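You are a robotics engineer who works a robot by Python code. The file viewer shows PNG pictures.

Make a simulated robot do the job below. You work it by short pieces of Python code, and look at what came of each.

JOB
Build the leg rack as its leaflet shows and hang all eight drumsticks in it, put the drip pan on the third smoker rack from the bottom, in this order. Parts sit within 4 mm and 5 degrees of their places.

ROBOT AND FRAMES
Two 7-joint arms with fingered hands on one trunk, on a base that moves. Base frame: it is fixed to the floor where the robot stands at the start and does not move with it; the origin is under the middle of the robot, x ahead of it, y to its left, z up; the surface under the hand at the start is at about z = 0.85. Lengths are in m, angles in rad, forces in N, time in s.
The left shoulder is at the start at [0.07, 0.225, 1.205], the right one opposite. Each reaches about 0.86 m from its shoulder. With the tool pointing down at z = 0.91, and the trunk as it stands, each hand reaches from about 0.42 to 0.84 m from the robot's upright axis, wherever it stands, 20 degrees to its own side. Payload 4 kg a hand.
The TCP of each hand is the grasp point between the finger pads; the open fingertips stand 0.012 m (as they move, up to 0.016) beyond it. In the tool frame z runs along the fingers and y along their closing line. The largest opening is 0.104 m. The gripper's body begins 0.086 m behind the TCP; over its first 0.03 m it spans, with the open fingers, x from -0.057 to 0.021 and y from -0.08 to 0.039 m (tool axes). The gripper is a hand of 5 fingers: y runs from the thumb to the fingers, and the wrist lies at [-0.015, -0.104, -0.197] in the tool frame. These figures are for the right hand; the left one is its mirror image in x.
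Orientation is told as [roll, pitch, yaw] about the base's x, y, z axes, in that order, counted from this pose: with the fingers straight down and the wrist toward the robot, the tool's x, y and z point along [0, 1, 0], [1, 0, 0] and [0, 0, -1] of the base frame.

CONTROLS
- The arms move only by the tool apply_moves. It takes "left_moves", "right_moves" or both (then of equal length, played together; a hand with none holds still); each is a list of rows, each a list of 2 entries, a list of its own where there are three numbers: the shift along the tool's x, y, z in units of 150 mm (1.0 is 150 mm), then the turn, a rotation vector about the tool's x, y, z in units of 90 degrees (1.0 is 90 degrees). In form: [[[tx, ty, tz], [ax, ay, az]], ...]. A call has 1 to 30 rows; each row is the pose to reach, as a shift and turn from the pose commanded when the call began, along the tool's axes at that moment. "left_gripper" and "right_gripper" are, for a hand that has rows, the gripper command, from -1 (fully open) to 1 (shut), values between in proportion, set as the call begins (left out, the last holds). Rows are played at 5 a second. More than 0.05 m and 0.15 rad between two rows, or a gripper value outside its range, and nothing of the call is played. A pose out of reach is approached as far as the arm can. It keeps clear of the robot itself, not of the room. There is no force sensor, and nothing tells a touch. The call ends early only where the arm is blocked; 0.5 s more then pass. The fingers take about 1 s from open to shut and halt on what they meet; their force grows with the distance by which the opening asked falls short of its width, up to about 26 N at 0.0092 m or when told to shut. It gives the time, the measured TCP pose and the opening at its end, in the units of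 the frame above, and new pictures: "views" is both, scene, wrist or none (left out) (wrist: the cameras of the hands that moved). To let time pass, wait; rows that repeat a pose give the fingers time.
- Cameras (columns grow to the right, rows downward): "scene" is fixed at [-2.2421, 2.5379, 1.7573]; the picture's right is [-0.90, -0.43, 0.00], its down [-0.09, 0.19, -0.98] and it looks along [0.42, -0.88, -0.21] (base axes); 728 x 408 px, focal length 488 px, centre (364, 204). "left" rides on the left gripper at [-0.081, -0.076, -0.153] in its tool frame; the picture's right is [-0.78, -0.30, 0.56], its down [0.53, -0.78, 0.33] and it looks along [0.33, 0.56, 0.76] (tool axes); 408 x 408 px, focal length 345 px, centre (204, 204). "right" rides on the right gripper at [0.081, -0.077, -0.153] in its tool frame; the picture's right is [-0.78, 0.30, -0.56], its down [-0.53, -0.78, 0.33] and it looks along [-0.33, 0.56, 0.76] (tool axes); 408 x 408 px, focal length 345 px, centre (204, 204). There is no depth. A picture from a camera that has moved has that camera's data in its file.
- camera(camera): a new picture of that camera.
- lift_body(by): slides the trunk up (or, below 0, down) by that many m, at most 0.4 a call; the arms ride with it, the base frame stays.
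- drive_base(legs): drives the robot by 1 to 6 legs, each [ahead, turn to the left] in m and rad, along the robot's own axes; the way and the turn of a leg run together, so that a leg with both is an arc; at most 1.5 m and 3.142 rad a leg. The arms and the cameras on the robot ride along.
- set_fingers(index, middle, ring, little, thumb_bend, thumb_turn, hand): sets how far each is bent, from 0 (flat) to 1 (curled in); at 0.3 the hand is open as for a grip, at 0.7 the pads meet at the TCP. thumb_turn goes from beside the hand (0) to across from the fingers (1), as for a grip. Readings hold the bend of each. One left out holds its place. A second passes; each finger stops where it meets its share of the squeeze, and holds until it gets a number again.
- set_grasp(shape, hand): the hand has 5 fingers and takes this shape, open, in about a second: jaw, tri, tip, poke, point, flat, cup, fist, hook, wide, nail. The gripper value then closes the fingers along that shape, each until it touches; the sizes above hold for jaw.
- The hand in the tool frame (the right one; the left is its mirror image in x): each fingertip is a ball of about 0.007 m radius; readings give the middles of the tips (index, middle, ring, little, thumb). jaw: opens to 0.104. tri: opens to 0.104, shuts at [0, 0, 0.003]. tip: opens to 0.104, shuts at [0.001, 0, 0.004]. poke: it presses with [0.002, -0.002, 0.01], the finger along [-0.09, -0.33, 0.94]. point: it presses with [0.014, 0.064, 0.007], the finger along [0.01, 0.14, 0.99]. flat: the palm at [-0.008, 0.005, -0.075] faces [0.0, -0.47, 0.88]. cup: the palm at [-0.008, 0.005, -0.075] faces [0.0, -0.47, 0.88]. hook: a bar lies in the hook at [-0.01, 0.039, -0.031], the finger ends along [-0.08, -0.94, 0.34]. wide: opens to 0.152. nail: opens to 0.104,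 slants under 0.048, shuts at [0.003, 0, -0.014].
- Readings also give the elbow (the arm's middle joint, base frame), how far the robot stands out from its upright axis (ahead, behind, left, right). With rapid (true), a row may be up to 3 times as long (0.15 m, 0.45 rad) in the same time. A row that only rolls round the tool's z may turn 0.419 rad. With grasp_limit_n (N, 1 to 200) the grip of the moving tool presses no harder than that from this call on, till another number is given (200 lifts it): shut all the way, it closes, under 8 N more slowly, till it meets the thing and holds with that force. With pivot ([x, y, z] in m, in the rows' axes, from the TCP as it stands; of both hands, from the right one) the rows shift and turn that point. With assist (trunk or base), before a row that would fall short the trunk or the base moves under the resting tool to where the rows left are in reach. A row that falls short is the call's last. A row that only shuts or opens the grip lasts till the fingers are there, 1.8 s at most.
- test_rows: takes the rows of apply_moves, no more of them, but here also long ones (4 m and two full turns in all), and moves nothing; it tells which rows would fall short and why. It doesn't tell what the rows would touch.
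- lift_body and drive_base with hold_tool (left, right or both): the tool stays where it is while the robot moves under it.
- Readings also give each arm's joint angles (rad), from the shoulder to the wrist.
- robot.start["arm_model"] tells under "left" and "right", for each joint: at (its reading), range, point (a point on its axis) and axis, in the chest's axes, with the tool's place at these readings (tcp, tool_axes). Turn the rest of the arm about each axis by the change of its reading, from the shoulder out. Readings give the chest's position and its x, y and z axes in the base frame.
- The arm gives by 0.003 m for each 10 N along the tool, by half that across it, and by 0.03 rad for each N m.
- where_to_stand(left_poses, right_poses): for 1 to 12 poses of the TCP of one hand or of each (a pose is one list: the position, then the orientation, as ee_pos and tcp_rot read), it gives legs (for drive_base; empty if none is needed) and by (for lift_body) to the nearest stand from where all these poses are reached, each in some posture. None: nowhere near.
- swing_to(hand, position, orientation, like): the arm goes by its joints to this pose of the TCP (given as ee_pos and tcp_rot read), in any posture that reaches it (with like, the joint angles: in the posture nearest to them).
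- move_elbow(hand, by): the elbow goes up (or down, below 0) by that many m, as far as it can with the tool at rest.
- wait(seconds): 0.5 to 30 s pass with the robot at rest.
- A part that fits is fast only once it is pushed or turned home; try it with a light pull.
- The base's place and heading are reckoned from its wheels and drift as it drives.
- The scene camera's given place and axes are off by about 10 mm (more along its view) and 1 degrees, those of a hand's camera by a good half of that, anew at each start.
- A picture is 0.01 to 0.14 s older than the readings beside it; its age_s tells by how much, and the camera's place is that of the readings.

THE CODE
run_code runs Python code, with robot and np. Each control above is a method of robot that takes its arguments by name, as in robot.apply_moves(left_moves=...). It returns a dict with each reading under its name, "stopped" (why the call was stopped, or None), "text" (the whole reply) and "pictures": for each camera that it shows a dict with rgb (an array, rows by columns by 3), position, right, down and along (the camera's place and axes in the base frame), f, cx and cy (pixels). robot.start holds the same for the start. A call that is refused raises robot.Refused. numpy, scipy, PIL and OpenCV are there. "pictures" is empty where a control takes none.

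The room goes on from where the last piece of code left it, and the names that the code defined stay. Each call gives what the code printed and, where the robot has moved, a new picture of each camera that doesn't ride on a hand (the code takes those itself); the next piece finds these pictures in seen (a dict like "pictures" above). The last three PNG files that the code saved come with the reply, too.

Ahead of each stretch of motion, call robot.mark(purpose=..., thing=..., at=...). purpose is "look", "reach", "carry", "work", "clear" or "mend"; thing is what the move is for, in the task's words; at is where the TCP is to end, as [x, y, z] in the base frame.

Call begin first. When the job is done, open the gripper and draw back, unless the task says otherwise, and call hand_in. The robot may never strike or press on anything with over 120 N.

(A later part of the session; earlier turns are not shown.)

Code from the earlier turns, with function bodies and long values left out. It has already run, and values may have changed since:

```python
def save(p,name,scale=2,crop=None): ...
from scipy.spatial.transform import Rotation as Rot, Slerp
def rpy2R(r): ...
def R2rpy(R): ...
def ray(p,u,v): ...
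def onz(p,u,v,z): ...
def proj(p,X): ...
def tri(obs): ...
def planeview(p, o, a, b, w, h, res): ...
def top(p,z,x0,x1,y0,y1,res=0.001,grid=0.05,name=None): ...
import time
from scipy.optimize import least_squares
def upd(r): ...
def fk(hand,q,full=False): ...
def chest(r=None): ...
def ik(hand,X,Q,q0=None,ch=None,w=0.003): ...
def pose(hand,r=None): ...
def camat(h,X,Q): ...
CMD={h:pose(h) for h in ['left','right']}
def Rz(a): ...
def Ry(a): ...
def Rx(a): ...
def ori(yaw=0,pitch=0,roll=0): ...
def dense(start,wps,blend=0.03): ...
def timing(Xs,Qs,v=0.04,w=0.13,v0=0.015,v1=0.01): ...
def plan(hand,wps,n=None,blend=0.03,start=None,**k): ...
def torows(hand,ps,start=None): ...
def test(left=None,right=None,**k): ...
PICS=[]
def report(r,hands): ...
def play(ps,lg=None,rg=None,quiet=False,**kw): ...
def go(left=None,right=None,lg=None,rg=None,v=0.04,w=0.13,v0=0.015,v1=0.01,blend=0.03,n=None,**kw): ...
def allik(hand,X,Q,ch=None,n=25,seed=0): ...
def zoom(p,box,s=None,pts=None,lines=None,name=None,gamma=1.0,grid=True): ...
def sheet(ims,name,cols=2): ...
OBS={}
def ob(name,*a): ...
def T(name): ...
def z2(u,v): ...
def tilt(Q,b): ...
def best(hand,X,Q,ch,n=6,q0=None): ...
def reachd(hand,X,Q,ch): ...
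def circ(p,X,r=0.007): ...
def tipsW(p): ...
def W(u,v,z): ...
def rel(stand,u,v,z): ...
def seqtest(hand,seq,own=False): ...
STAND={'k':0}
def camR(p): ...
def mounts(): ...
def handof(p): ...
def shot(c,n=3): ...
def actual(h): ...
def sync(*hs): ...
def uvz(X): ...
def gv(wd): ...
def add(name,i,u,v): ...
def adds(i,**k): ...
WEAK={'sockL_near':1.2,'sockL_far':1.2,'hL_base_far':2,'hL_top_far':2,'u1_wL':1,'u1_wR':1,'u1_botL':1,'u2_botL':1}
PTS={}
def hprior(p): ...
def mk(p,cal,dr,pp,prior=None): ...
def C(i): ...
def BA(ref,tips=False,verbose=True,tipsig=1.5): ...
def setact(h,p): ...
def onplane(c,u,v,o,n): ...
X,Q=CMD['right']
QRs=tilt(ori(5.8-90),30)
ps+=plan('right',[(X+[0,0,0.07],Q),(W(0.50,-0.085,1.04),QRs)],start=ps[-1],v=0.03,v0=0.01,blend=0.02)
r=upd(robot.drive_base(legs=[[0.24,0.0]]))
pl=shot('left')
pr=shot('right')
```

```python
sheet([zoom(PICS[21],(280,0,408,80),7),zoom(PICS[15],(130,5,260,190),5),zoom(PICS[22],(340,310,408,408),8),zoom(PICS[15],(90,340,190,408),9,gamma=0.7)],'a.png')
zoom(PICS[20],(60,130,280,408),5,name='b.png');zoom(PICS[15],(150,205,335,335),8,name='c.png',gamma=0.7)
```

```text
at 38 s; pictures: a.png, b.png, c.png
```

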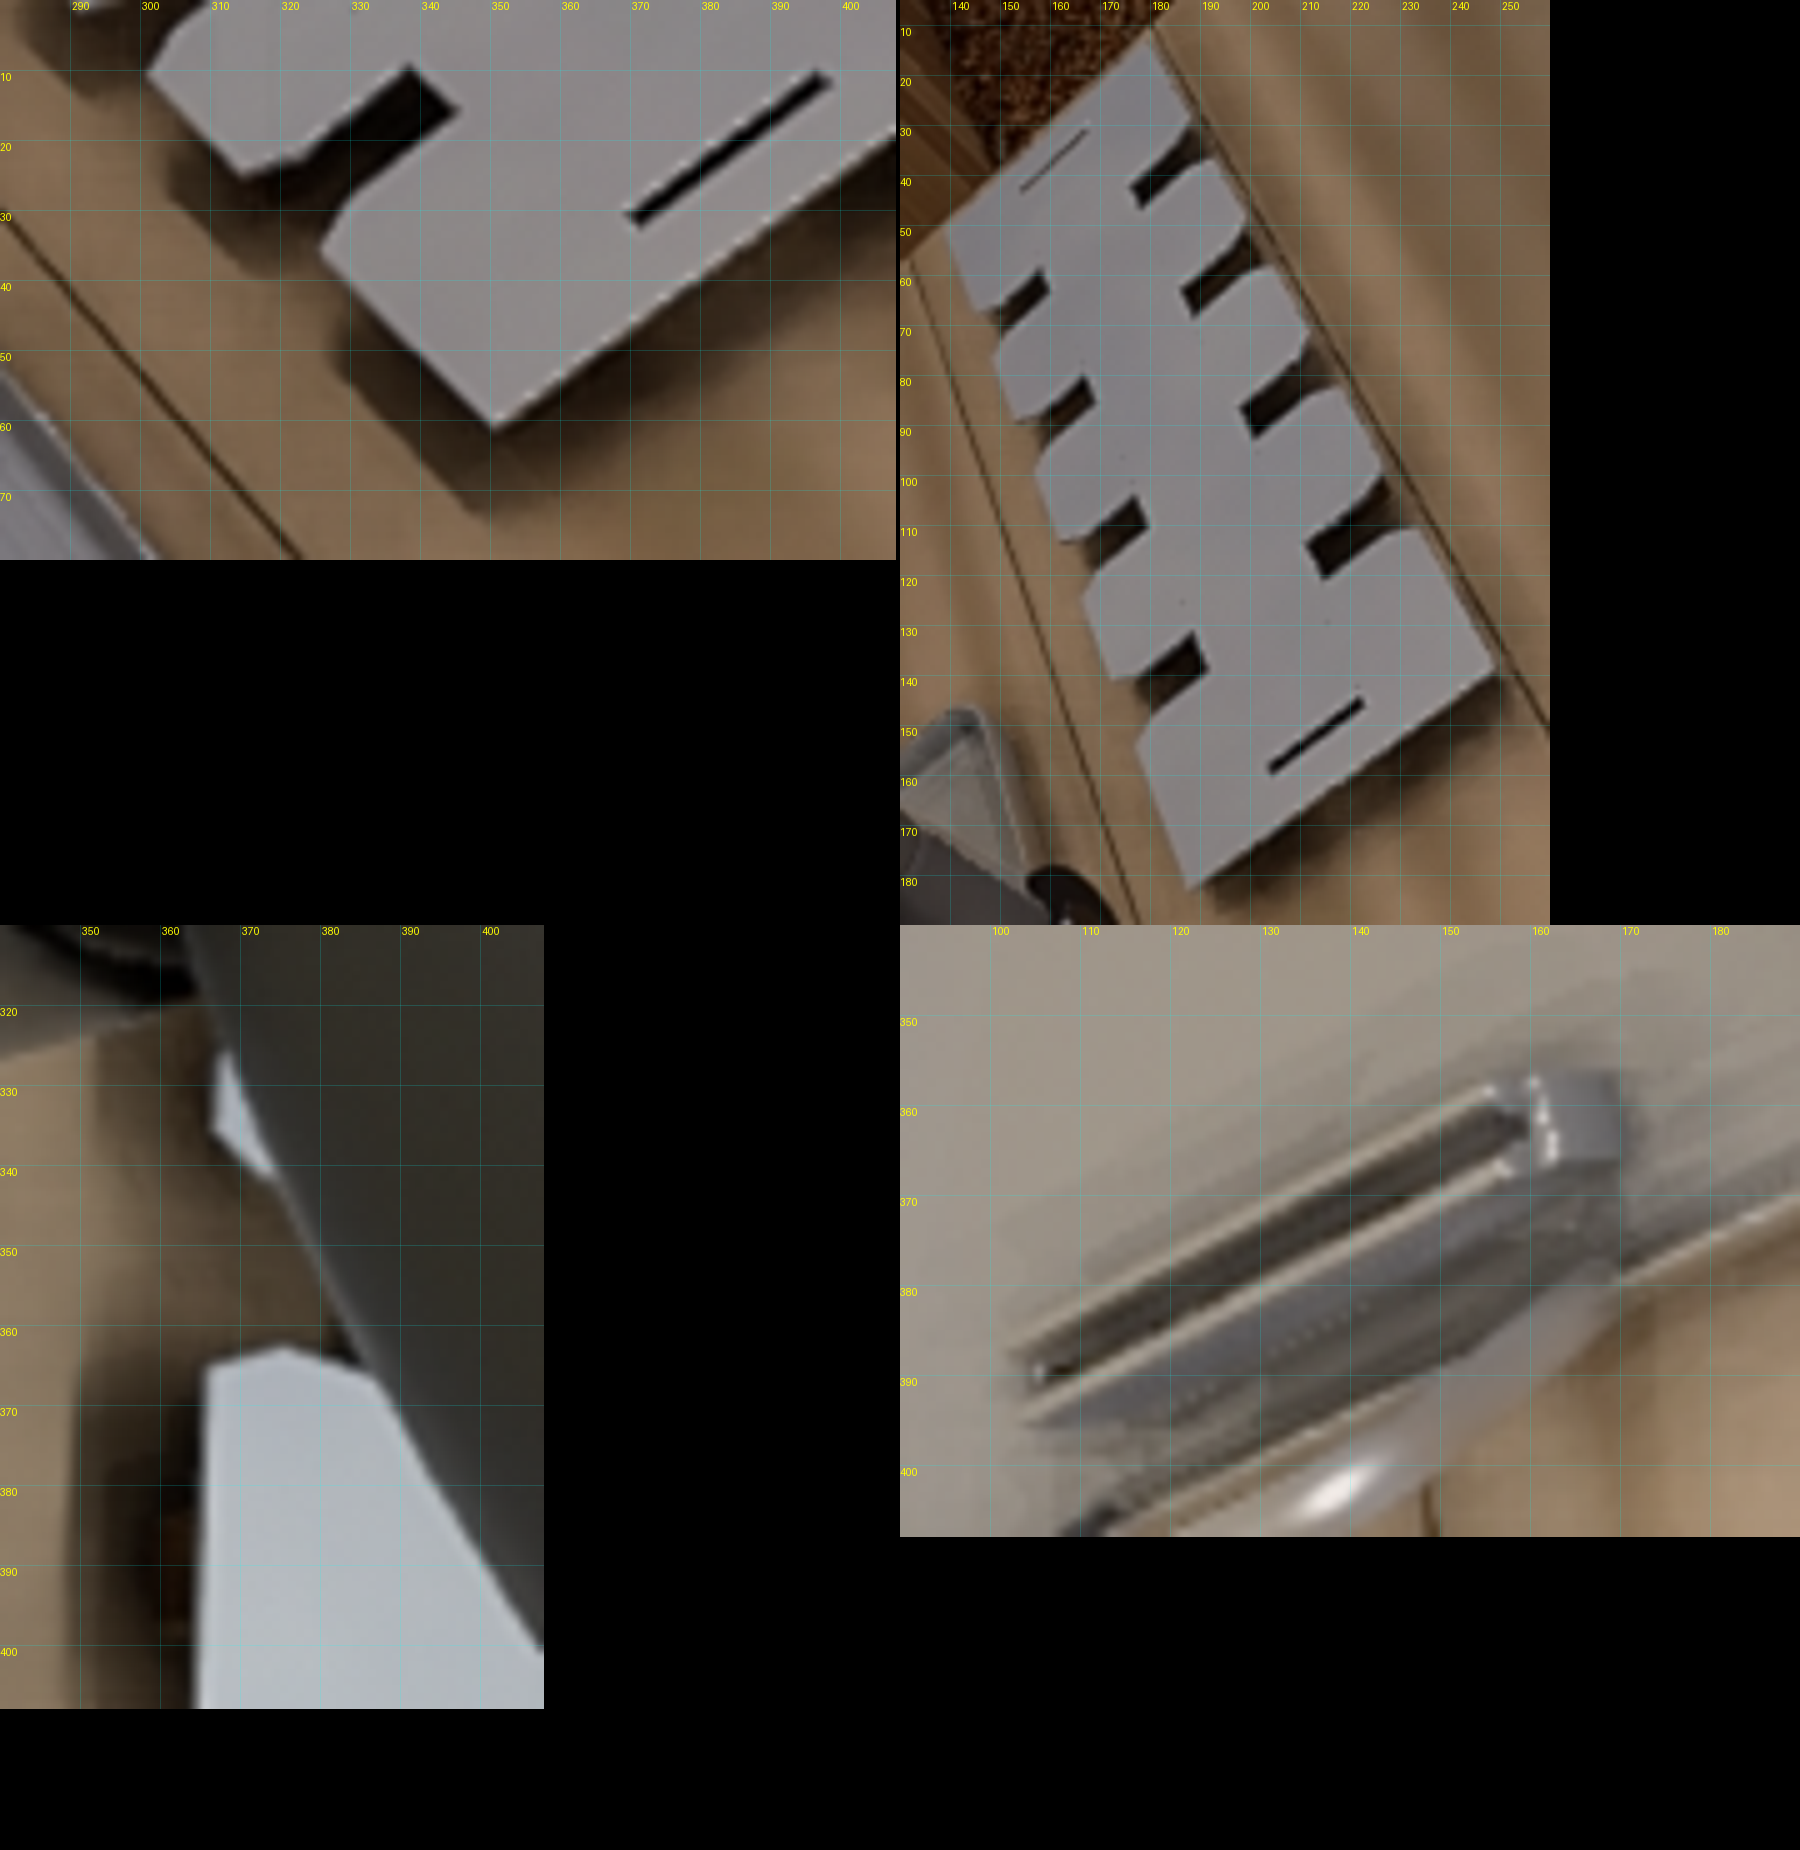

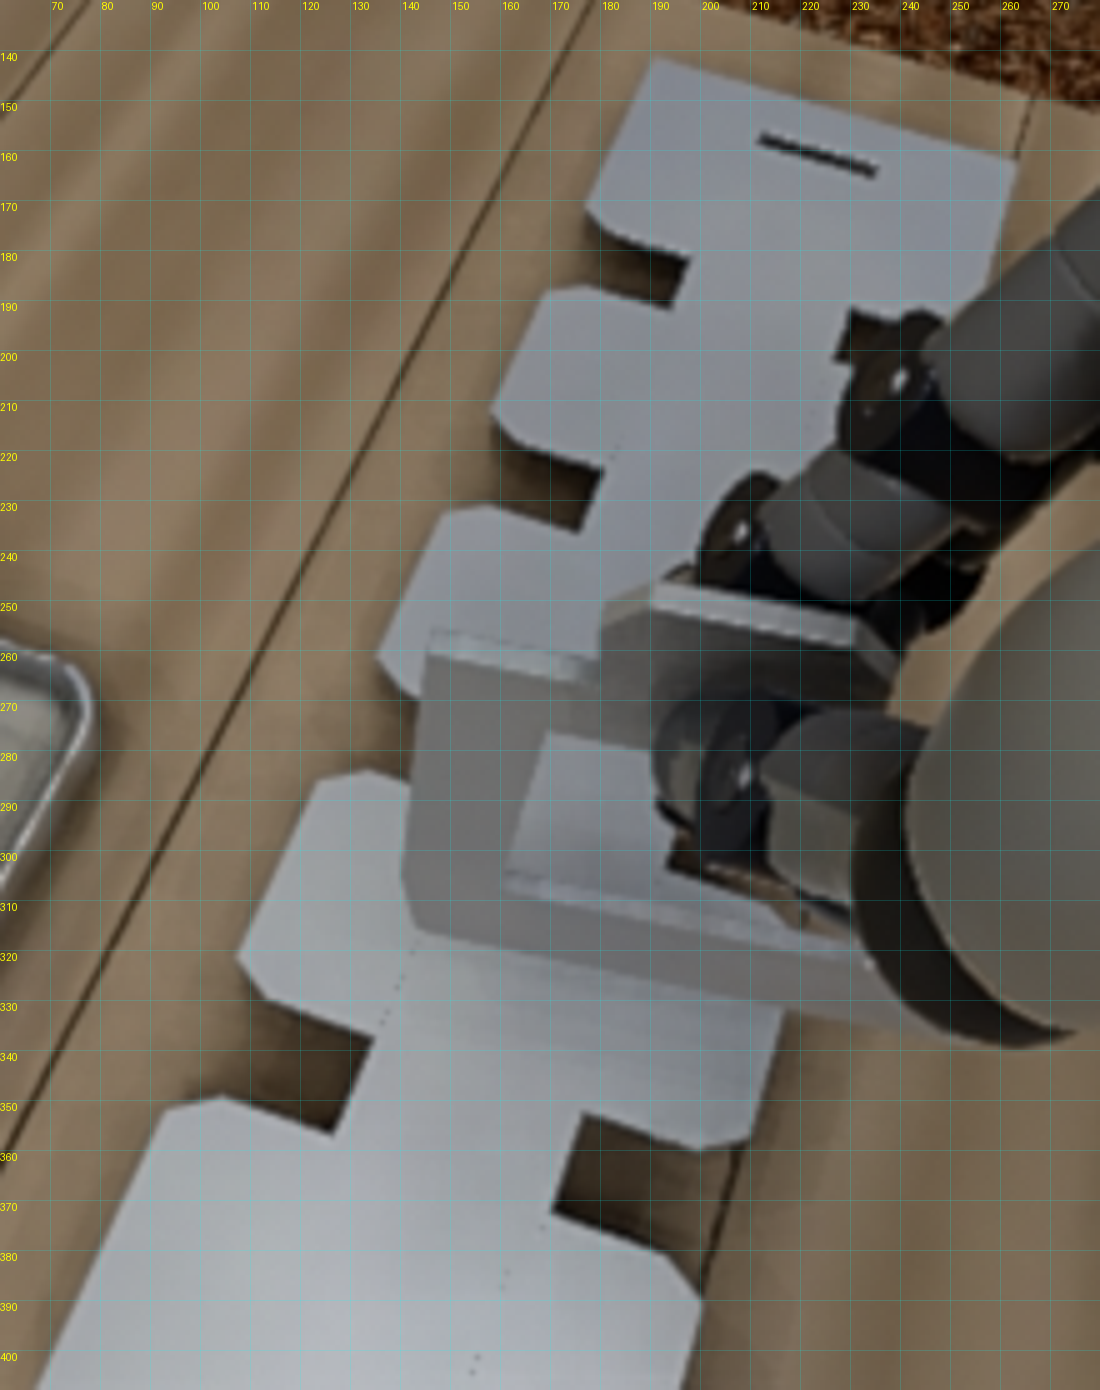

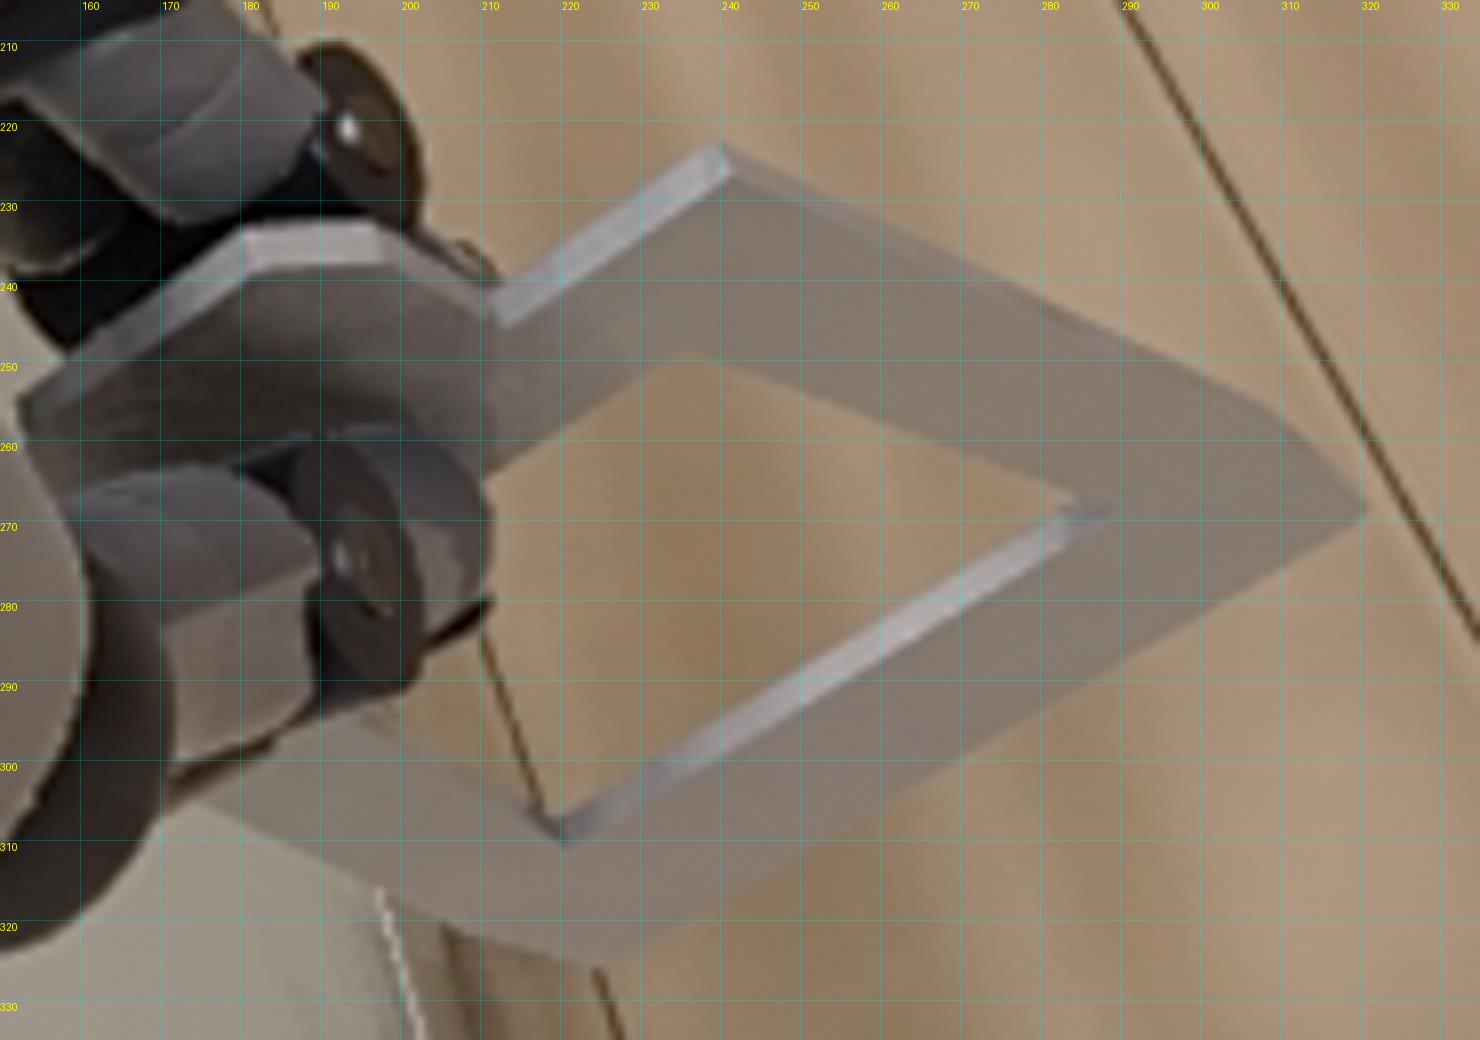

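```python
adds(15,pl_NL=(249.7,138.7),pl_FL=(187.3,182.8),pl_sLn=(222.6,145.2),pl_sLf=(203.8,159.0),pl_n1a=(214.7,121.0),pl_n1b=(210.9,113.6),pl_f1a=(192.0,139.0),pl_f1b=(188.6,131.1),
     pl_n2a=(200.8,93.0),pl_n2b=(197.6,86.3),pl_n3a=(188.7,68.8),pl_n3b=(185.9,62.8),pl_n4a=(178.3,47.2),pl_n4b=(175.7,42.0),pl_f2a=(180.0,110.1),pl_f2b=(177.3,103.7),pl_f3a=(169.3,85.3),pl_f3b=(167.0,79.7))
adds(20,pl_FR=(190.3,141.3),pl_NR=(263.7,162.3),pl_sRf=(211.6,157.4),pl_sRn=(235.3,164.5),pl_f4b=(198.2,181.5),pl_f4a=(194.2,192.3),pl_f3b=(181.1,223.6),pl_f3a=(176.0,236.9),
     pl_f1b=(134.9,337.5),pl_f1a=(126.7,357.3),pl_n1b=(176.5,352.3),pl_n1a=(170.0,372.6),pl_n4b=(230.0,191.0))
adds(21,pl_FL=(350.5,61.3),pl_f1a=(345.9,15.9),pl_f1b=(338.5,8.8),pl_sLf=(369.8,31.3),pl_sLn=(398.0,10.8))
adds(21,sL_end=(351.7,258.2));adds(15,sL_end=(161.5,361.5));adds(1,sL_end=(12.3,88.8));adds(0,sL_end=(356.8,46.2));adds(7,sL_end=(85.2,67.0));adds(3,sL_end=(272.3,28.5));adds(6,sL_end=(343.8,76.2))
adds(7,sR_end=(270.4,118.9));adds(10,sR_end=(192.7,66.7));adds(1,sR_end=(191,190.5))
WEAK['sL_end']=0.7;WEAK['sR_end']=0.7
for k in ['sockL_near','sockL_far','hL_base_far']:OBS.pop(k)
t0=time.time();BA(1,tips=True,tipsig=2.0);print(time.time()-t0)
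for n in ['sL_end','sR_end','pl_NL','pl_FL','pl_NR','pl_FR','pl_sLf','pl_sLn','pl_sRf','pl_sRn']:print(n,uvz(PTS[n]))
print(uvz(C(21)['X']),uvz(C(22)['X']))
```

```text
cost 51.20449376837246 n 256
left mm [-5.8 -8.1 -0.2] +- [0.8 0.7 0.9] deg [0.14 0.25 0.06] +- [0.1  0.11 0.1 ]
right mm [-0.9 -0.7  4.1] +- [0.7 0.6 0.8] deg [-0.09 -0.13  0.01] +- [0.07 0.08 0.1 ]
drift {0: array([ 0.3, -0.1,  1.3]), 2: array([ 1.6, -1.7,  0.4])}
  tip 3 right 0 [-0.1  0.3]
  tip 3 right 1 [0.9 0.2]
  tip 3 right 2 [1.8 1.7]
  tip 7 right 0 [ 0.8 -0.8]
  tip 7 right 1 [0. 1.]
  tip 2 left 0 [1.2 0.7]
  tip 2 left 1 [0.8 0.2]
  tip 2 left 2 [1.  0.4]
  tip 10 left 0 [ 0.2 -0.4]
7.417710781097412
sL_end [0.6887 0.1991 0.8696]
sR_end [ 0.6885 -0.097   0.8709]
pl_NL [0.4778 0.0082 0.8739]
pl_FL [0.5779 0.0084 0.8746]
pl_NR [ 0.4785 -0.3217  0.8751]
pl_FR [ 0.5788 -0.321   0.8751]
pl_sLf [ 0.5436 -0.0089  0.8748]
pl_sLn [ 0.5118 -0.0088  0.8748]
pl_sRf [ 0.5443 -0.304   0.8754]
pl_sRn [ 0.5127 -0.3039  0.8753]
[0.7487 0.2111 1.0516] [ 0.74   -0.0812  1.0394]
at 38 s; pictures: none, as the robot has not moved
```

```python
def ptline(c,A,B,uv):
    a,b=proj(c,np.array([A,B]));d=(b-a)/np.linalg.norm(b-a);return (np.array(uv)-a)@np.array([-d[1],d[0]])
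SL=[(21,1,-1,[(344.5,253.5),(314,268.5)]),(21,1,1,[(350.5,262.3),(268,305.8)]),(15,1,-1,[(155.5,358.3),(103,387)]),(15,1,1,[(157,367),(104,394.5)]),
(1,1,1,[(10.5,82.5),(41,44.5)]),(1,1,-1,[(17.5,86.5),(46.5,49)]),(0,1,1,[(351.5,44.3),(316,20.5)]),(0,1,-1,[(357.5,39.3),(321,15)]),(3,1,1,[(275,24.3),(312,24.7)]),(3,1,-1,[(275.5,29.3),(311.5,29)]),
(7,1,1,[(82.5,61.3),(110,33)]),(7,1,-1,[(88.5,63.5),(111.5,39)]),(7,-1,1,[(269.5,112),(278.5,83)]),(7,-1,-1,[(275.3,115),(283.5,84)]),(1,-1,1,[(189.5,186),(199.3,153)]),(1,-1,-1,[(195,187),(204.8,152)]),
(22,-1,1,[(199,328.3),(232,338.7)])]
def panF(x):
    R=Rz(5.8+x[2]);return W(x[0],x[1],0),R
def sline(x,s,k):
    o,R=panF(x);return [o+R@np.array([a,s*x[3]+k*x[4],x[5]]) for a in(-0.047,0.047)]
CC={i:C(i) for i in range(len(PICS)) if PICS[i]['cam']!='scene'}
def f(x): return np.r_[[ptline(CC[i],*sline(x,s,k),uv) for i,s,k,uvs in SL for uv in uvs],(x[0]-0.740)*1000]
s=least_squares(f,[0.74,0.051,0,0.148,0.005,0.87],loss='soft_l1',f_scale=0.5);PAN=s.x;print(PAN,np.round(s.fun,1))
for i,uv in [(15,(105.5,389.7)),(1,(43.5,47.5)),(0,(318.5,17.5)),(7,(281.4,81.5))]:print('far hl',i,uvz(onz(CC[i],*uv,0.869)))
for i,uv in [(21,(264.5,306)),(15,(102.3,387.3)),(15,(103.5,395)),(1,(47.8,48.5)),(1,(41.3,43.6)),(21,(344.5,253.5)),(21,(350.5,262.3)),(21,(348.3,253.5)),(21,(355,263))]:print('corner',i,uvz(onz(CC[i],*uv,PAN[5])))
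for i,uv in [(21,(244.2,83.3)),(21,(191.8,125.5)),(22,(242.5,350)),(21,(359.3,265.3)),(21,(271,310.5))]:print('base',i,uvz(onz(CC[i],*uv,0.853)))
# upright model
UD=dict(ws=0.034,wt=0.015,hc=0.013,wtt=0.0101,ht=0.021,ww1=0.0215,hw1=0.0153,ww2=0.030,hw2=0.079,wb=0.045,hk=0.083,H=0.108,t=0.0033)
def upt(name,D):
    k,side,face=name[:-2],name[-2],name[-1]
    a,h={'sh':(D['ws'],0),'tb':(D['wt'],0),'tc':(D['wt'],D['hc']),'tt':(D['wtt'],D['ht']),'wt':(D['ww1'],-D['hw1']),'wb':(D['ww2'],-D['hw2']),'k':(D['wb'],-D['hk']),'b':(D['wb'],-D['H'])}[k]
    return np.array([{'F':-.5,'B':.5,'M':0}[face]*D['t'],a if side=='L' else -a,h])
UO={'L21':[(21,dict(shRF=(241.7,222.8),shRB=(239.4,219.2),tbRF=(214.3,244.2),tcRF=(199.3,236.7),ttRF=(183.2,238.5),ttRB=(180.8,233.2),ttLF=(157,259.8),wtRF=(237.3,245.7),wbRB=(287.6,262.3),wbLF=(226.3,310.2),wbLB=(224.5,307.2),kRF=(311.8,251.8),bRF=(323.5,262.3),bLF=(231.5,325.8)))],
'L15':[(15,dict(shRF=(241.8,226.5),shRB=(239.8,222.6),tbRF=(213.3,246.1),tcRF=(198.3,237.8),ttRF=(182.2,239.2),ttRB=(180,233.6),ttLF=(154.3,259.3),wtRF=(236,248.7),wbRF=(289,268.8),wbLF=(220.5,310.8),bRF=(321,268.3),bLF=(225.5,326)))],
'R21':[(21,dict(shLF=(108.6,44.6),wtLF=(126.3,44.2),wtRF=(152.2,13.9),wbLF=(159.5,83),wbRF=(193.3,45.2),bLF=(166.6,103.6),bRF=(216.3,51.5),tbLF=(119,31))),
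       (22,dict(shLF=(145.3,260.7),shLB=(146.3,255.7),ttLF=(189.8,251.7),ttLB=(190.6,246),ttRF=(230.5,258.8),ttRB=(231.3,253),tcLF=(179.7,255.8),wtLF=(169.3,276.2),bLF=(143.6,315.8),kLF=(140,304.5),wbLF=(160.2,308.3)))],
'H2':[(10,dict(shLF=(194.7,241),shRF=(260.3,197.6),tbRF=(240.5,210.2),ttRF=(222.3,205.3),wtLF=(216,237),wtRF=(255,212),wbLF=(242.5,257.5),wbRF=(291.5,228),bRF=(314,229))),
      (17,dict(shLF=(145.6,249.6),tbLF=(179,260.4),tcLF=(179.5,248.7),ttLF=(189.8,245.3),ttRF=(229.8,258.4),wtLF=(168,268),kLF=(136.7,293.5),bLF=(138.5,304)))]}
def fitup(UO,init,free=True,D0=None):
    D0=dict(D0 or UD);ks=list(D0) if free else [];ns=list(UO)
    def un(x):
        D=dict(D0);D.update(zip(ks,x[:len(ks)]));o=len(ks)
        return D,{n:(init[n][0]+x[o+6*i:o+6*i+3],Rot.from_rotvec(x[o+6*i+3:o+6*i+6]).as_matrix()@init[n][1]) for i,n in enumerate(ns)}
    def f(x):
        D,Ps=un(x);r=[(x[:len(ks)]-[D0[k] for k in ks])/0.003]
        for n in ns:
            X,R=Ps[n]
            for i,d in UO[n]:
                c=CC[i] if i in CC else C(i)
                for k,uv in d.items(): r.append((proj(c,X+R@upt(k,D))-uv)/0.4)
        return np.concatenate(r)
    s=least_squares(f,np.r_[[D0[k] for k in ks],np.zeros(6*len(ns))],x_scale=0.001,loss='soft_l1',f_scale=1.5)
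    print('rms px',0.4*np.sqrt(np.mean(s.fun**2)),'max',0.4*abs(s.fun).max());return un(s.x)
Rs=Rz(5.8-90)
init={'L21':(CC[21]['X'],Rs),'L15':(CC[15]['X'],Rs),'R21':(CC[22]['X'],Rs),'H2':(W(0.363,-0.089,0.9677),Rz(5.8))}
UD,UP=fitup(UO,init);print({k:round(v,4) for k,v in UD.items()})
for n,(X,R) in UP.items():print(n,uvz(X),np.degrees(Rot.from_matrix(Rz(-5.8)@R@init[n][1].T@Rz(5.8)).as_rotvec()),'bottom',uvz(X+R@[0,0,-UD['H']]))
```

```text
[0.74   0.0513 0.29   0.1477 0.0047 0.8756] [ 0.1  1.5 -0.1  0.   0.1 -0.5  0.1  0.2 -0.1  0.6 -0.2  0.4  0.  -0.8  0.1 -0.2 -0.1 -0.3 -0.4 -0.9 -0.9  0.9 -0.2  1.2  0.3  0.6  0.3 -0.2 -0.7
 -0.5 -0.2 -0.2 -0.3  0.6  0. ]
far hl 15 [0.7832 0.1977 0.869 ]
far hl 1 [0.7835 0.1997 0.869 ]
far hl 0 [0.785 0.197 0.869]
far hl 7 [ 0.7855 -0.0964  0.869 ]
corner 21 [0.7839 0.2025 0.8756]
corner 15 [0.7811 0.1951 0.8756]
corner 15 [0.7807 0.204  0.8756]
corner 1 [0.7805 0.1931 0.8756]
corner 1 [0.7817 0.2035 0.8756]
corner 21 [0.6916 0.194  0.8756]
corner 21 [0.6912 0.2036 0.8756]
corner 21 [0.6887 0.1956 0.8756]
corner 21 [0.6881 0.2059 0.8756]
base 21 [ 0.6887 -0.0947  0.853 ]
base 21 [ 0.7869 -0.094   0.853 ]
base 22 [ 0.6887 -0.0916  0.853 ]
base 21 [0.6876 0.2036 0.853 ]
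base 21 [0.7875 0.2034 0.853 ]
rms px 0.40033587558551453 max 1.6589352712770733
{'ws': np.float64(0.034), 'wt': np.float64(0.0149), 'hc': np.float64(0.0142), 'wtt': np.float64(0.0098), 'ht': np.float64(0.0213), 'ww1': np.float64(0.0211), 'hw1': np.float64(0.0151), 'ww2': np.float64(0.0298), 'hw2': np.float64(0.0769), 'wb': np.float64(0.045), 'hk': np.float64(0.0803), 'H': np.float64(0.1065), 't': np.float64(0.003)}
L21 [0.747  0.2109 1.052 ] [ 3.5882 -0.079   6.5027] bottom [0.7467 0.2175 0.9457]
L15 [0.508  0.207  1.0532] [ 3.7855 -1.6204  3.7139] bottom [0.5108 0.2141 0.9469]
R21 [ 0.7404 -0.0792  1.037 ] [-0.0371  2.452   6.9497] bottom [ 0.7359 -0.0796  0.9306]
H2 [ 0.3649 -0.0879  0.9649] [0.2247 0.1466 0.2931] bottom [ 0.3646 -0.0875  0.8584]
at 38 s; pictures: none, as the robot has not moved
```

```python
RT=Rz(5.8+0.25-90)
SOCK={'left':W(0.7370,0.1990,0),'right':W(0.7383,-0.0964,0)}
def handfor(c,up,Xt,Rt):
    X,R=up;D=Rt@R.T
    return Xt+D@(c['X']-X),D@c['Q']
CMD['left']=(CC[21]['X'],CC[21]['Q']);CMD['right']=(CC[22]['X'],CC[22]['Q'])
tl=handfor(CC[21],UP['L21'],SOCK['left']+[0,0,0.991],RT);tr=handfor(CC[22],UP['R21'],SOCK['right']+[0,0,0.991],RT)
print(test([tl,(tl[0]-[0,0,0.035],tl[1])],[tr,(tr[0]-[0,0,0.035],tr[1])]))
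robot.mark(purpose='carry',thing='uprights',at=(tl[0]-[0,0,0.03]).tolist())
r=go([(tl[0]+[0,0,0.025],tl[1]),tl],[(tr[0]+[0,0,0.02],tr[1]),tr],v=0.02,blend=0.012)
pl=shot('left');pr=shot('right');print(pl['id'],pr['id'],r['left_fingertips'],r['right_fingertips'])
def uplines(X,R,D=None):
    D=D or UD
    o=['bLF','kLF','shLF','tbLF','tcLF','ttLF','ttRF','tcRF','tbRF','shRF','kRF','bRF','bLF'];w=['wtLF','wtRF','wbRF','wbLF','wtLF']
    return [[X+R@upt(k,D) for k in L] for L in (o,w)]
def socklines():
    return [sline(PAN,s,k) for s in(1,-1) for k in(1,-1)]
def carried(c0,up,c1):
    D=c1['Q']@c0['Q'].T;return c1['X']+D@(up[0]-c0['X']),D@up[1]
cl,cr=C(pl),C(pr)
ul=carried(CC[21],UP['L21'],cl);ur=carried(CC[22],UP['R21'],cr)
zoom(cl,(150,205,385,355),7,name='a.png',gamma=0.7,lines=uplines(*ul)+socklines());zoom(cr,(125,235,275,360),10,name='c.png',gamma=0.7,lines=uplines(*ur)+socklines())
zoom(cl,(95,0,290,150),8,name='b.png',gamma=0.7,lines=uplines(*ur)+socklines())
```

```text
every row is in reach
left t=39.0 [0.7156 0.2739 0.9902] err mm [ 0.7  1.3 -0.4] deg [ 0.2 -0.1  0.1] w 0.0001 q [ 1.34  0.5  -1.18  0.83  1.92 -1.51 -1.4 ] elb [0.42 0.42 1.17]
right t=39.0 [ 0.7432 -0.0222  0.9937] err mm [-0.5  1.1  0.3] deg [-0.1 -0.   0.2] w 0.0002 q [ 1.59  0.18 -1.84  1.38 -2.14  1.86 -0.08] elb [ 0.52 -0.2   1.23]
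23 24 [[-0.0095, 0.0057, 0.0044], [0.0063, 0.0046, 0.0032], [0.025, -0.0039, -0.0649], [0.0368, -0.0061, -0.0696], [-0.0018, -0.0068, 0.0017]] [[0.0048, 0.0029, 0.0042], [-0.0099, 0.0058, 0.0024], [-0.0242, -0.0041, -0.0647], [-0.0363, -0.005, -0.071], [-0.0018, -0.0084, 0.002]]
at 39 s; pictures: scene, a.png, c.png, b.png
```

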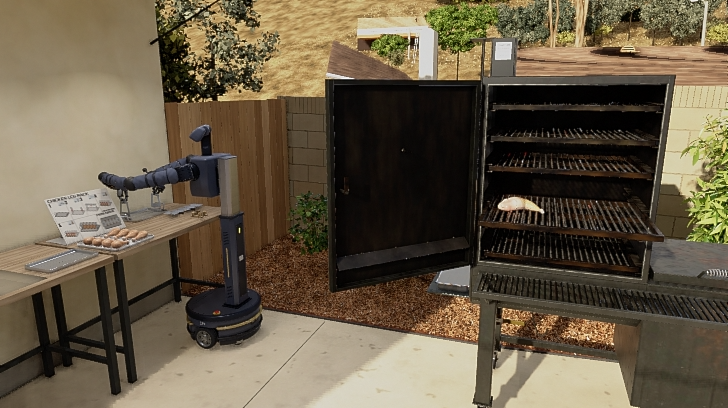

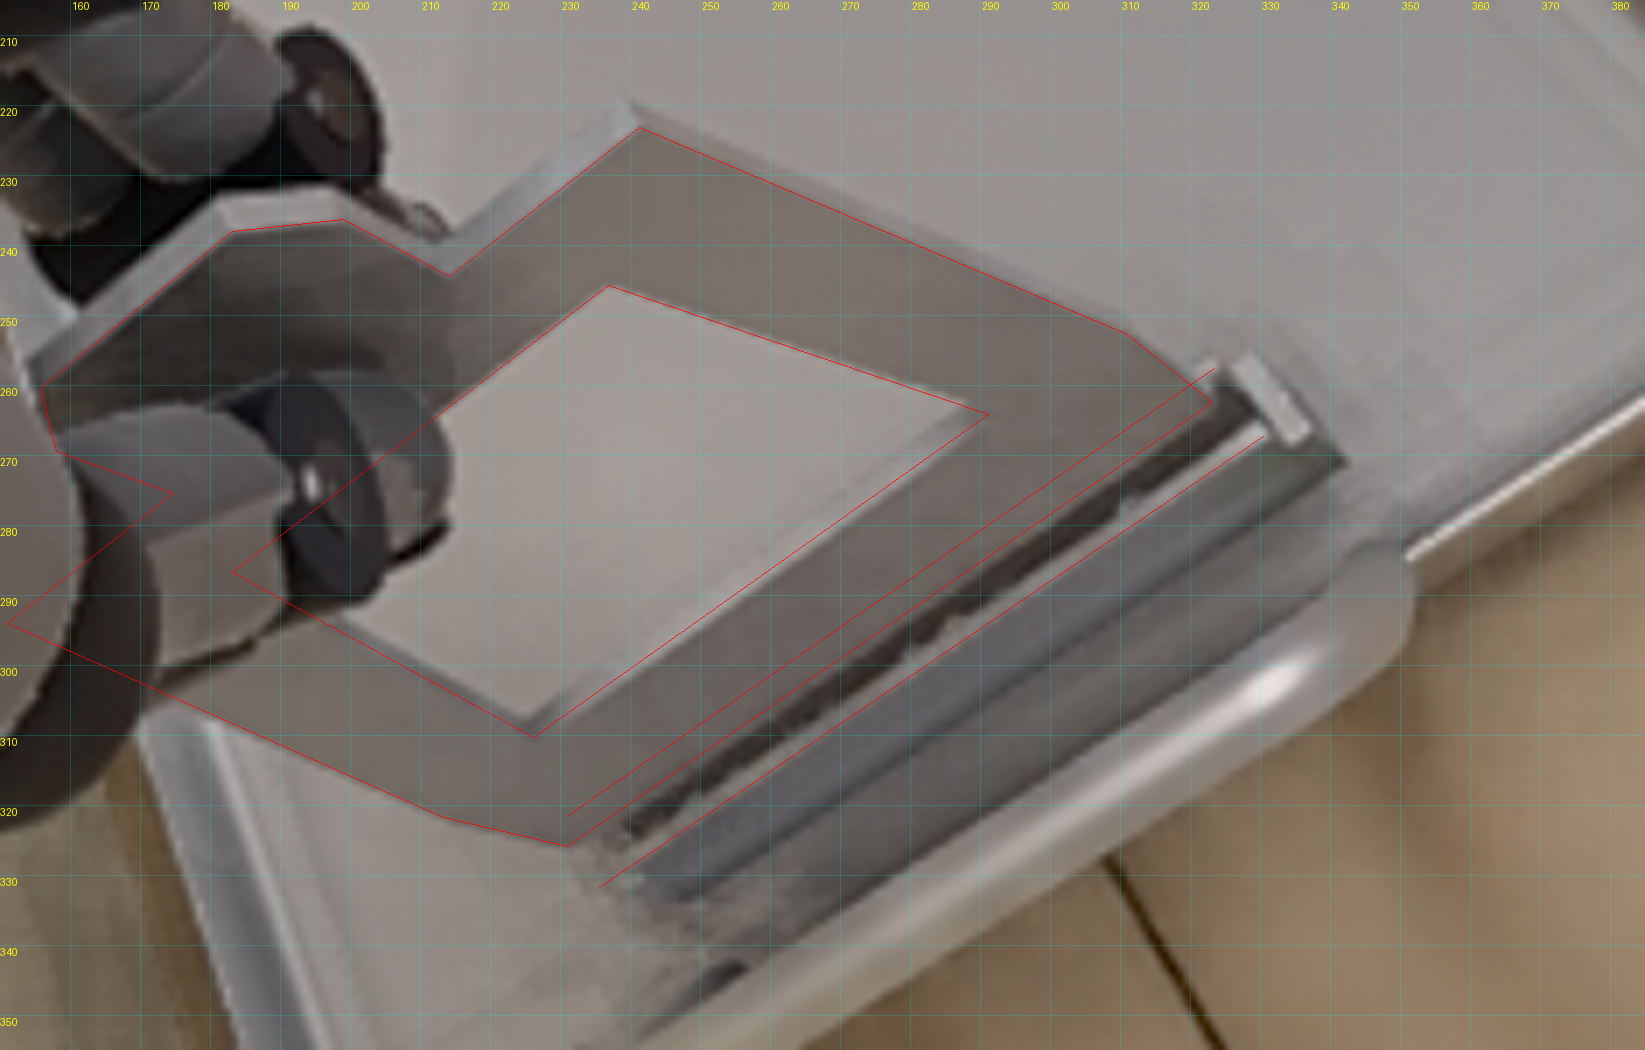

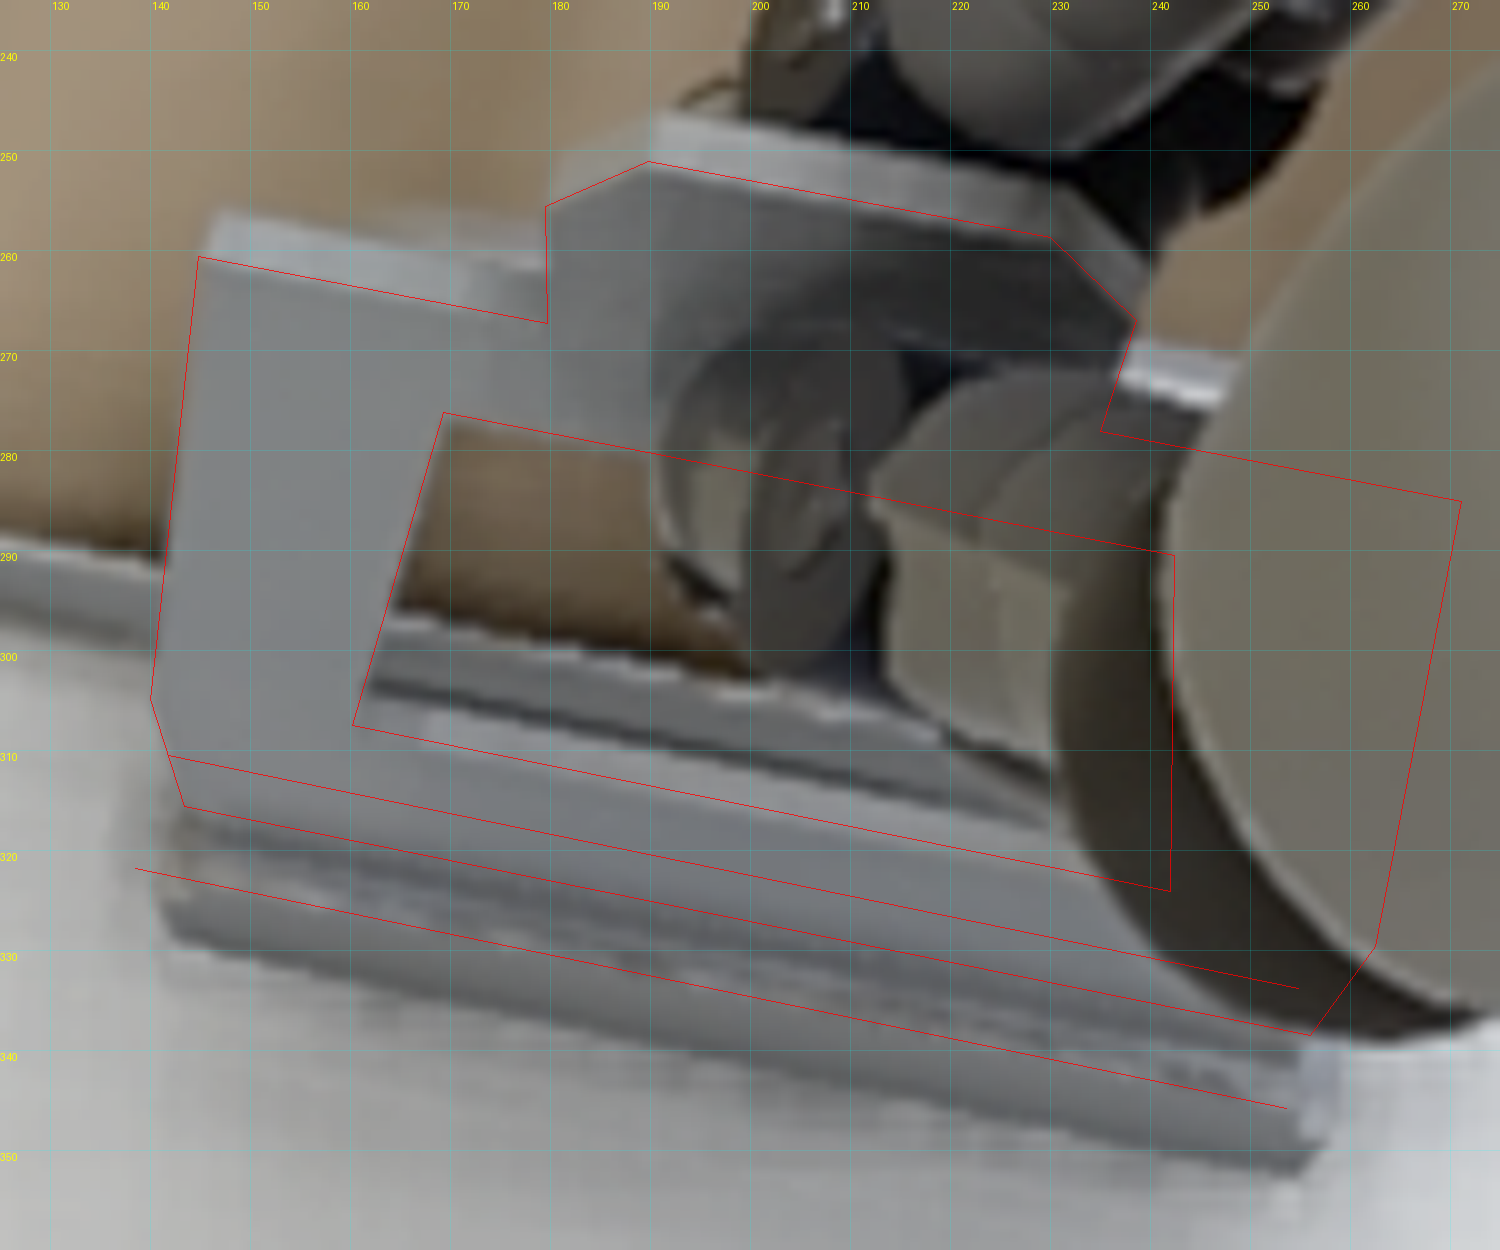

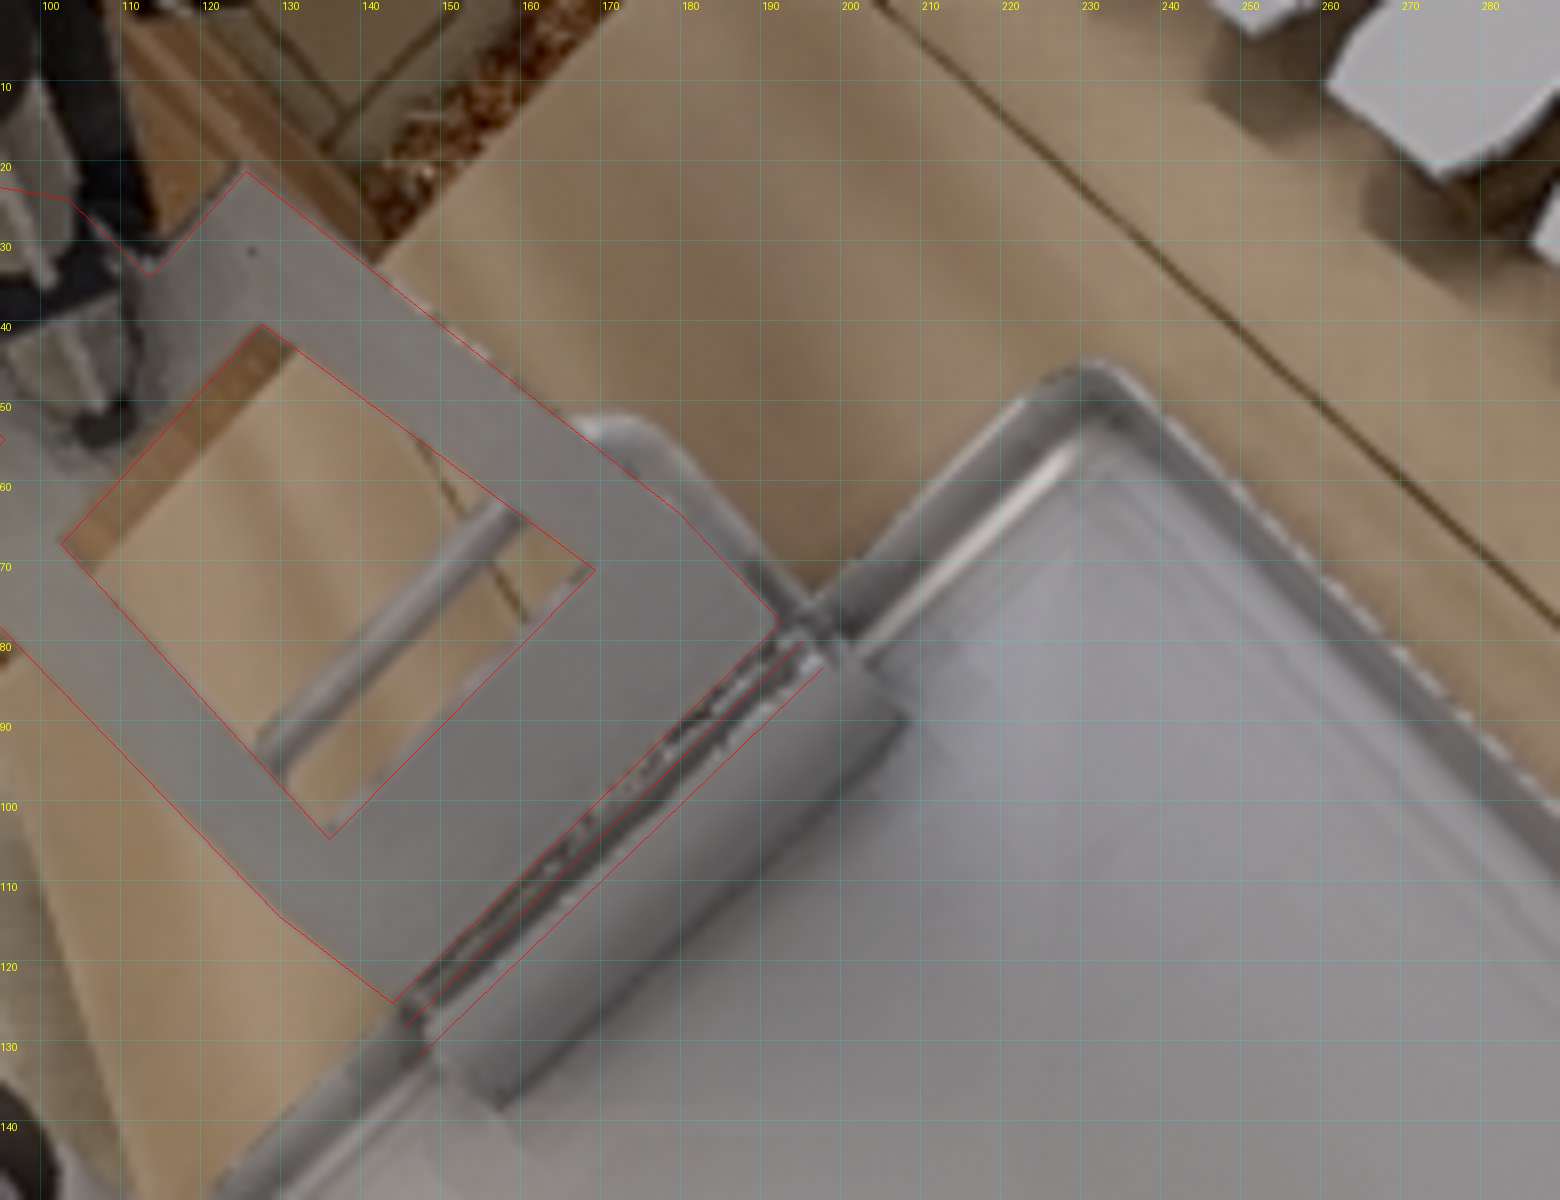

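```python
for nm,(X,R) in (('L',ul),('R',ur)):
    print(nm,uvz(X),'bottom',uvz(X+R@[0,0,-UD['H']]),np.degrees(Rot.from_matrix(Rz(-5.8)@R@RT.T@Rz(5.8)).as_rotvec()))
for nm,c,uv in [('L outer near',cl,(330.5,265.5)),('L outer mid',cl,(300,286)),('L outer far',cl,(240,326.5)),('L inner near',cl,(323.5,256.7)),('L endwall a',cl,(327.3,256.5)),('L endwall b',cl,(336,267.5)),('R in far',cr,(141.5,322.5)),('R in mid',cr,(200,334)),('R in near',cr,(252,344.3)),('R end',cr,(256.8,344))]:
    print(nm,uvz(onz(c,*uv,0.8756)))
for nm,c,uv in [('Lbase near',cl,(343,271.3)),('Lbase far',cl,(245,334.5)),('Rbase far',cr,(142,329)),('Rbase near',cr,(254.8,353)),('Rb near',cl,(209,89.7)),('Rb far',cl,(157.5,138.8))]:
    print(nm,uvz(onz(c,*uv,0.853)))
```

```text
L [0.7384 0.1991 0.9912] bottom [0.7386 0.1995 0.8847] [ 0.1922 -0.0981  0.1385]
R [ 0.7388 -0.0965  0.9911] bottom [ 0.7388 -0.0967  0.8846] [-0.0881  0.028   0.2115]
L outer near [0.6914 0.2023 0.8756]
L outer mid [0.7198 0.2023 0.8756]
L outer far [0.7807 0.2023 0.8756]
L inner near [0.6919 0.1935 0.8756]
L endwall a [0.6894 0.1951 0.8756]
L endwall b [0.689  0.2059 0.8756]
R in far [ 0.7853 -0.0915  0.8756]
R in mid [ 0.7372 -0.0923  0.8756]
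R in near [ 0.6951 -0.0929  0.8756]
R end [ 0.6914 -0.0939  0.8756]
Lbase near [0.6884 0.2034 0.853 ]
Lbase far [0.7894 0.2022 0.853 ]
Rbase far [ 0.7872 -0.0919  0.853 ]
Rbase near [ 0.6888 -0.0921  0.853 ]
Rb near [ 0.6887 -0.097   0.853 ]
Rb far [ 0.7877 -0.0959  0.853 ]
at 39 s; pictures: none, as the robot has not moved
```

```python
XL,Q1=CMD['left'];XR,Q2=CMD['right']
r=go([(XL+W(-0.0003,-0.0014,-0.006),Q1),(XL+W(-0.0003,-0.0014,-0.019),Q1)],[(XR+W(-0.0005,-0.0002,-0.019),Q2)],v=0.004,v0=0.004,v1=0.003,blend=0)
pl=shot('left');pr=shot('right');print(pl['id'],pr['id'],r['left_fingertips'],r['right_fingertips'])
cl,cr=C(pl),C(pr)
ul=carried(CC[21],UP['L21'],cl);ur=carried(CC[22],UP['R21'],cr);print(uvz(ul[0]),uvz(ur[0]))
sheet([zoom(cl,(150,205,385,355),4,gamma=0.7,lines=uplines(*ul)+socklines()),zoom(cr,(125,235,275,360),6,gamma=0.7,lines=uplines(*ur)+socklines()),zoom(cl,(60,10,255,160),5,gamma=0.7,lines=uplines(*ur)+socklines())],'a.png')
```

```text
left t=40.8 [0.7141 0.2717 0.9719] err mm [-0.6  0.5  0.3] deg [ 0.2 -0.1  0.1] w 0.0001 q [ 1.31  0.5  -1.18  0.83  1.91 -1.49 -1.42] elb [0.42 0.42 1.16]
right t=40.8 [ 0.7418 -0.0229  0.9734] err mm [-1.4  0.6 -1. ] deg [-0.1  0.1  0.2] w 0.0002 q [ 1.56  0.17 -1.86  1.37 -2.15  1.84 -0.06] elb [ 0.53 -0.2   1.22]
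25 26 [[-0.0095, 0.0057, 0.0044], [0.0063, 0.0046, 0.0032], [0.025, -0.0039, -0.0649], [0.0368, -0.0061, -0.0696], [-0.0018, -0.0068, 0.0017]] [[0.0048, 0.0029, 0.0042], [-0.0099, 0.0058, 0.0024], [-0.0242, -0.0041, -0.0647], [-0.0363, -0.005, -0.071], [-0.0018, -0.0084, 0.002]]
[0.7371 0.1977 0.9718] [ 0.7387 -0.0971  0.9714]
at 41 s; pictures: scene, a.png
```

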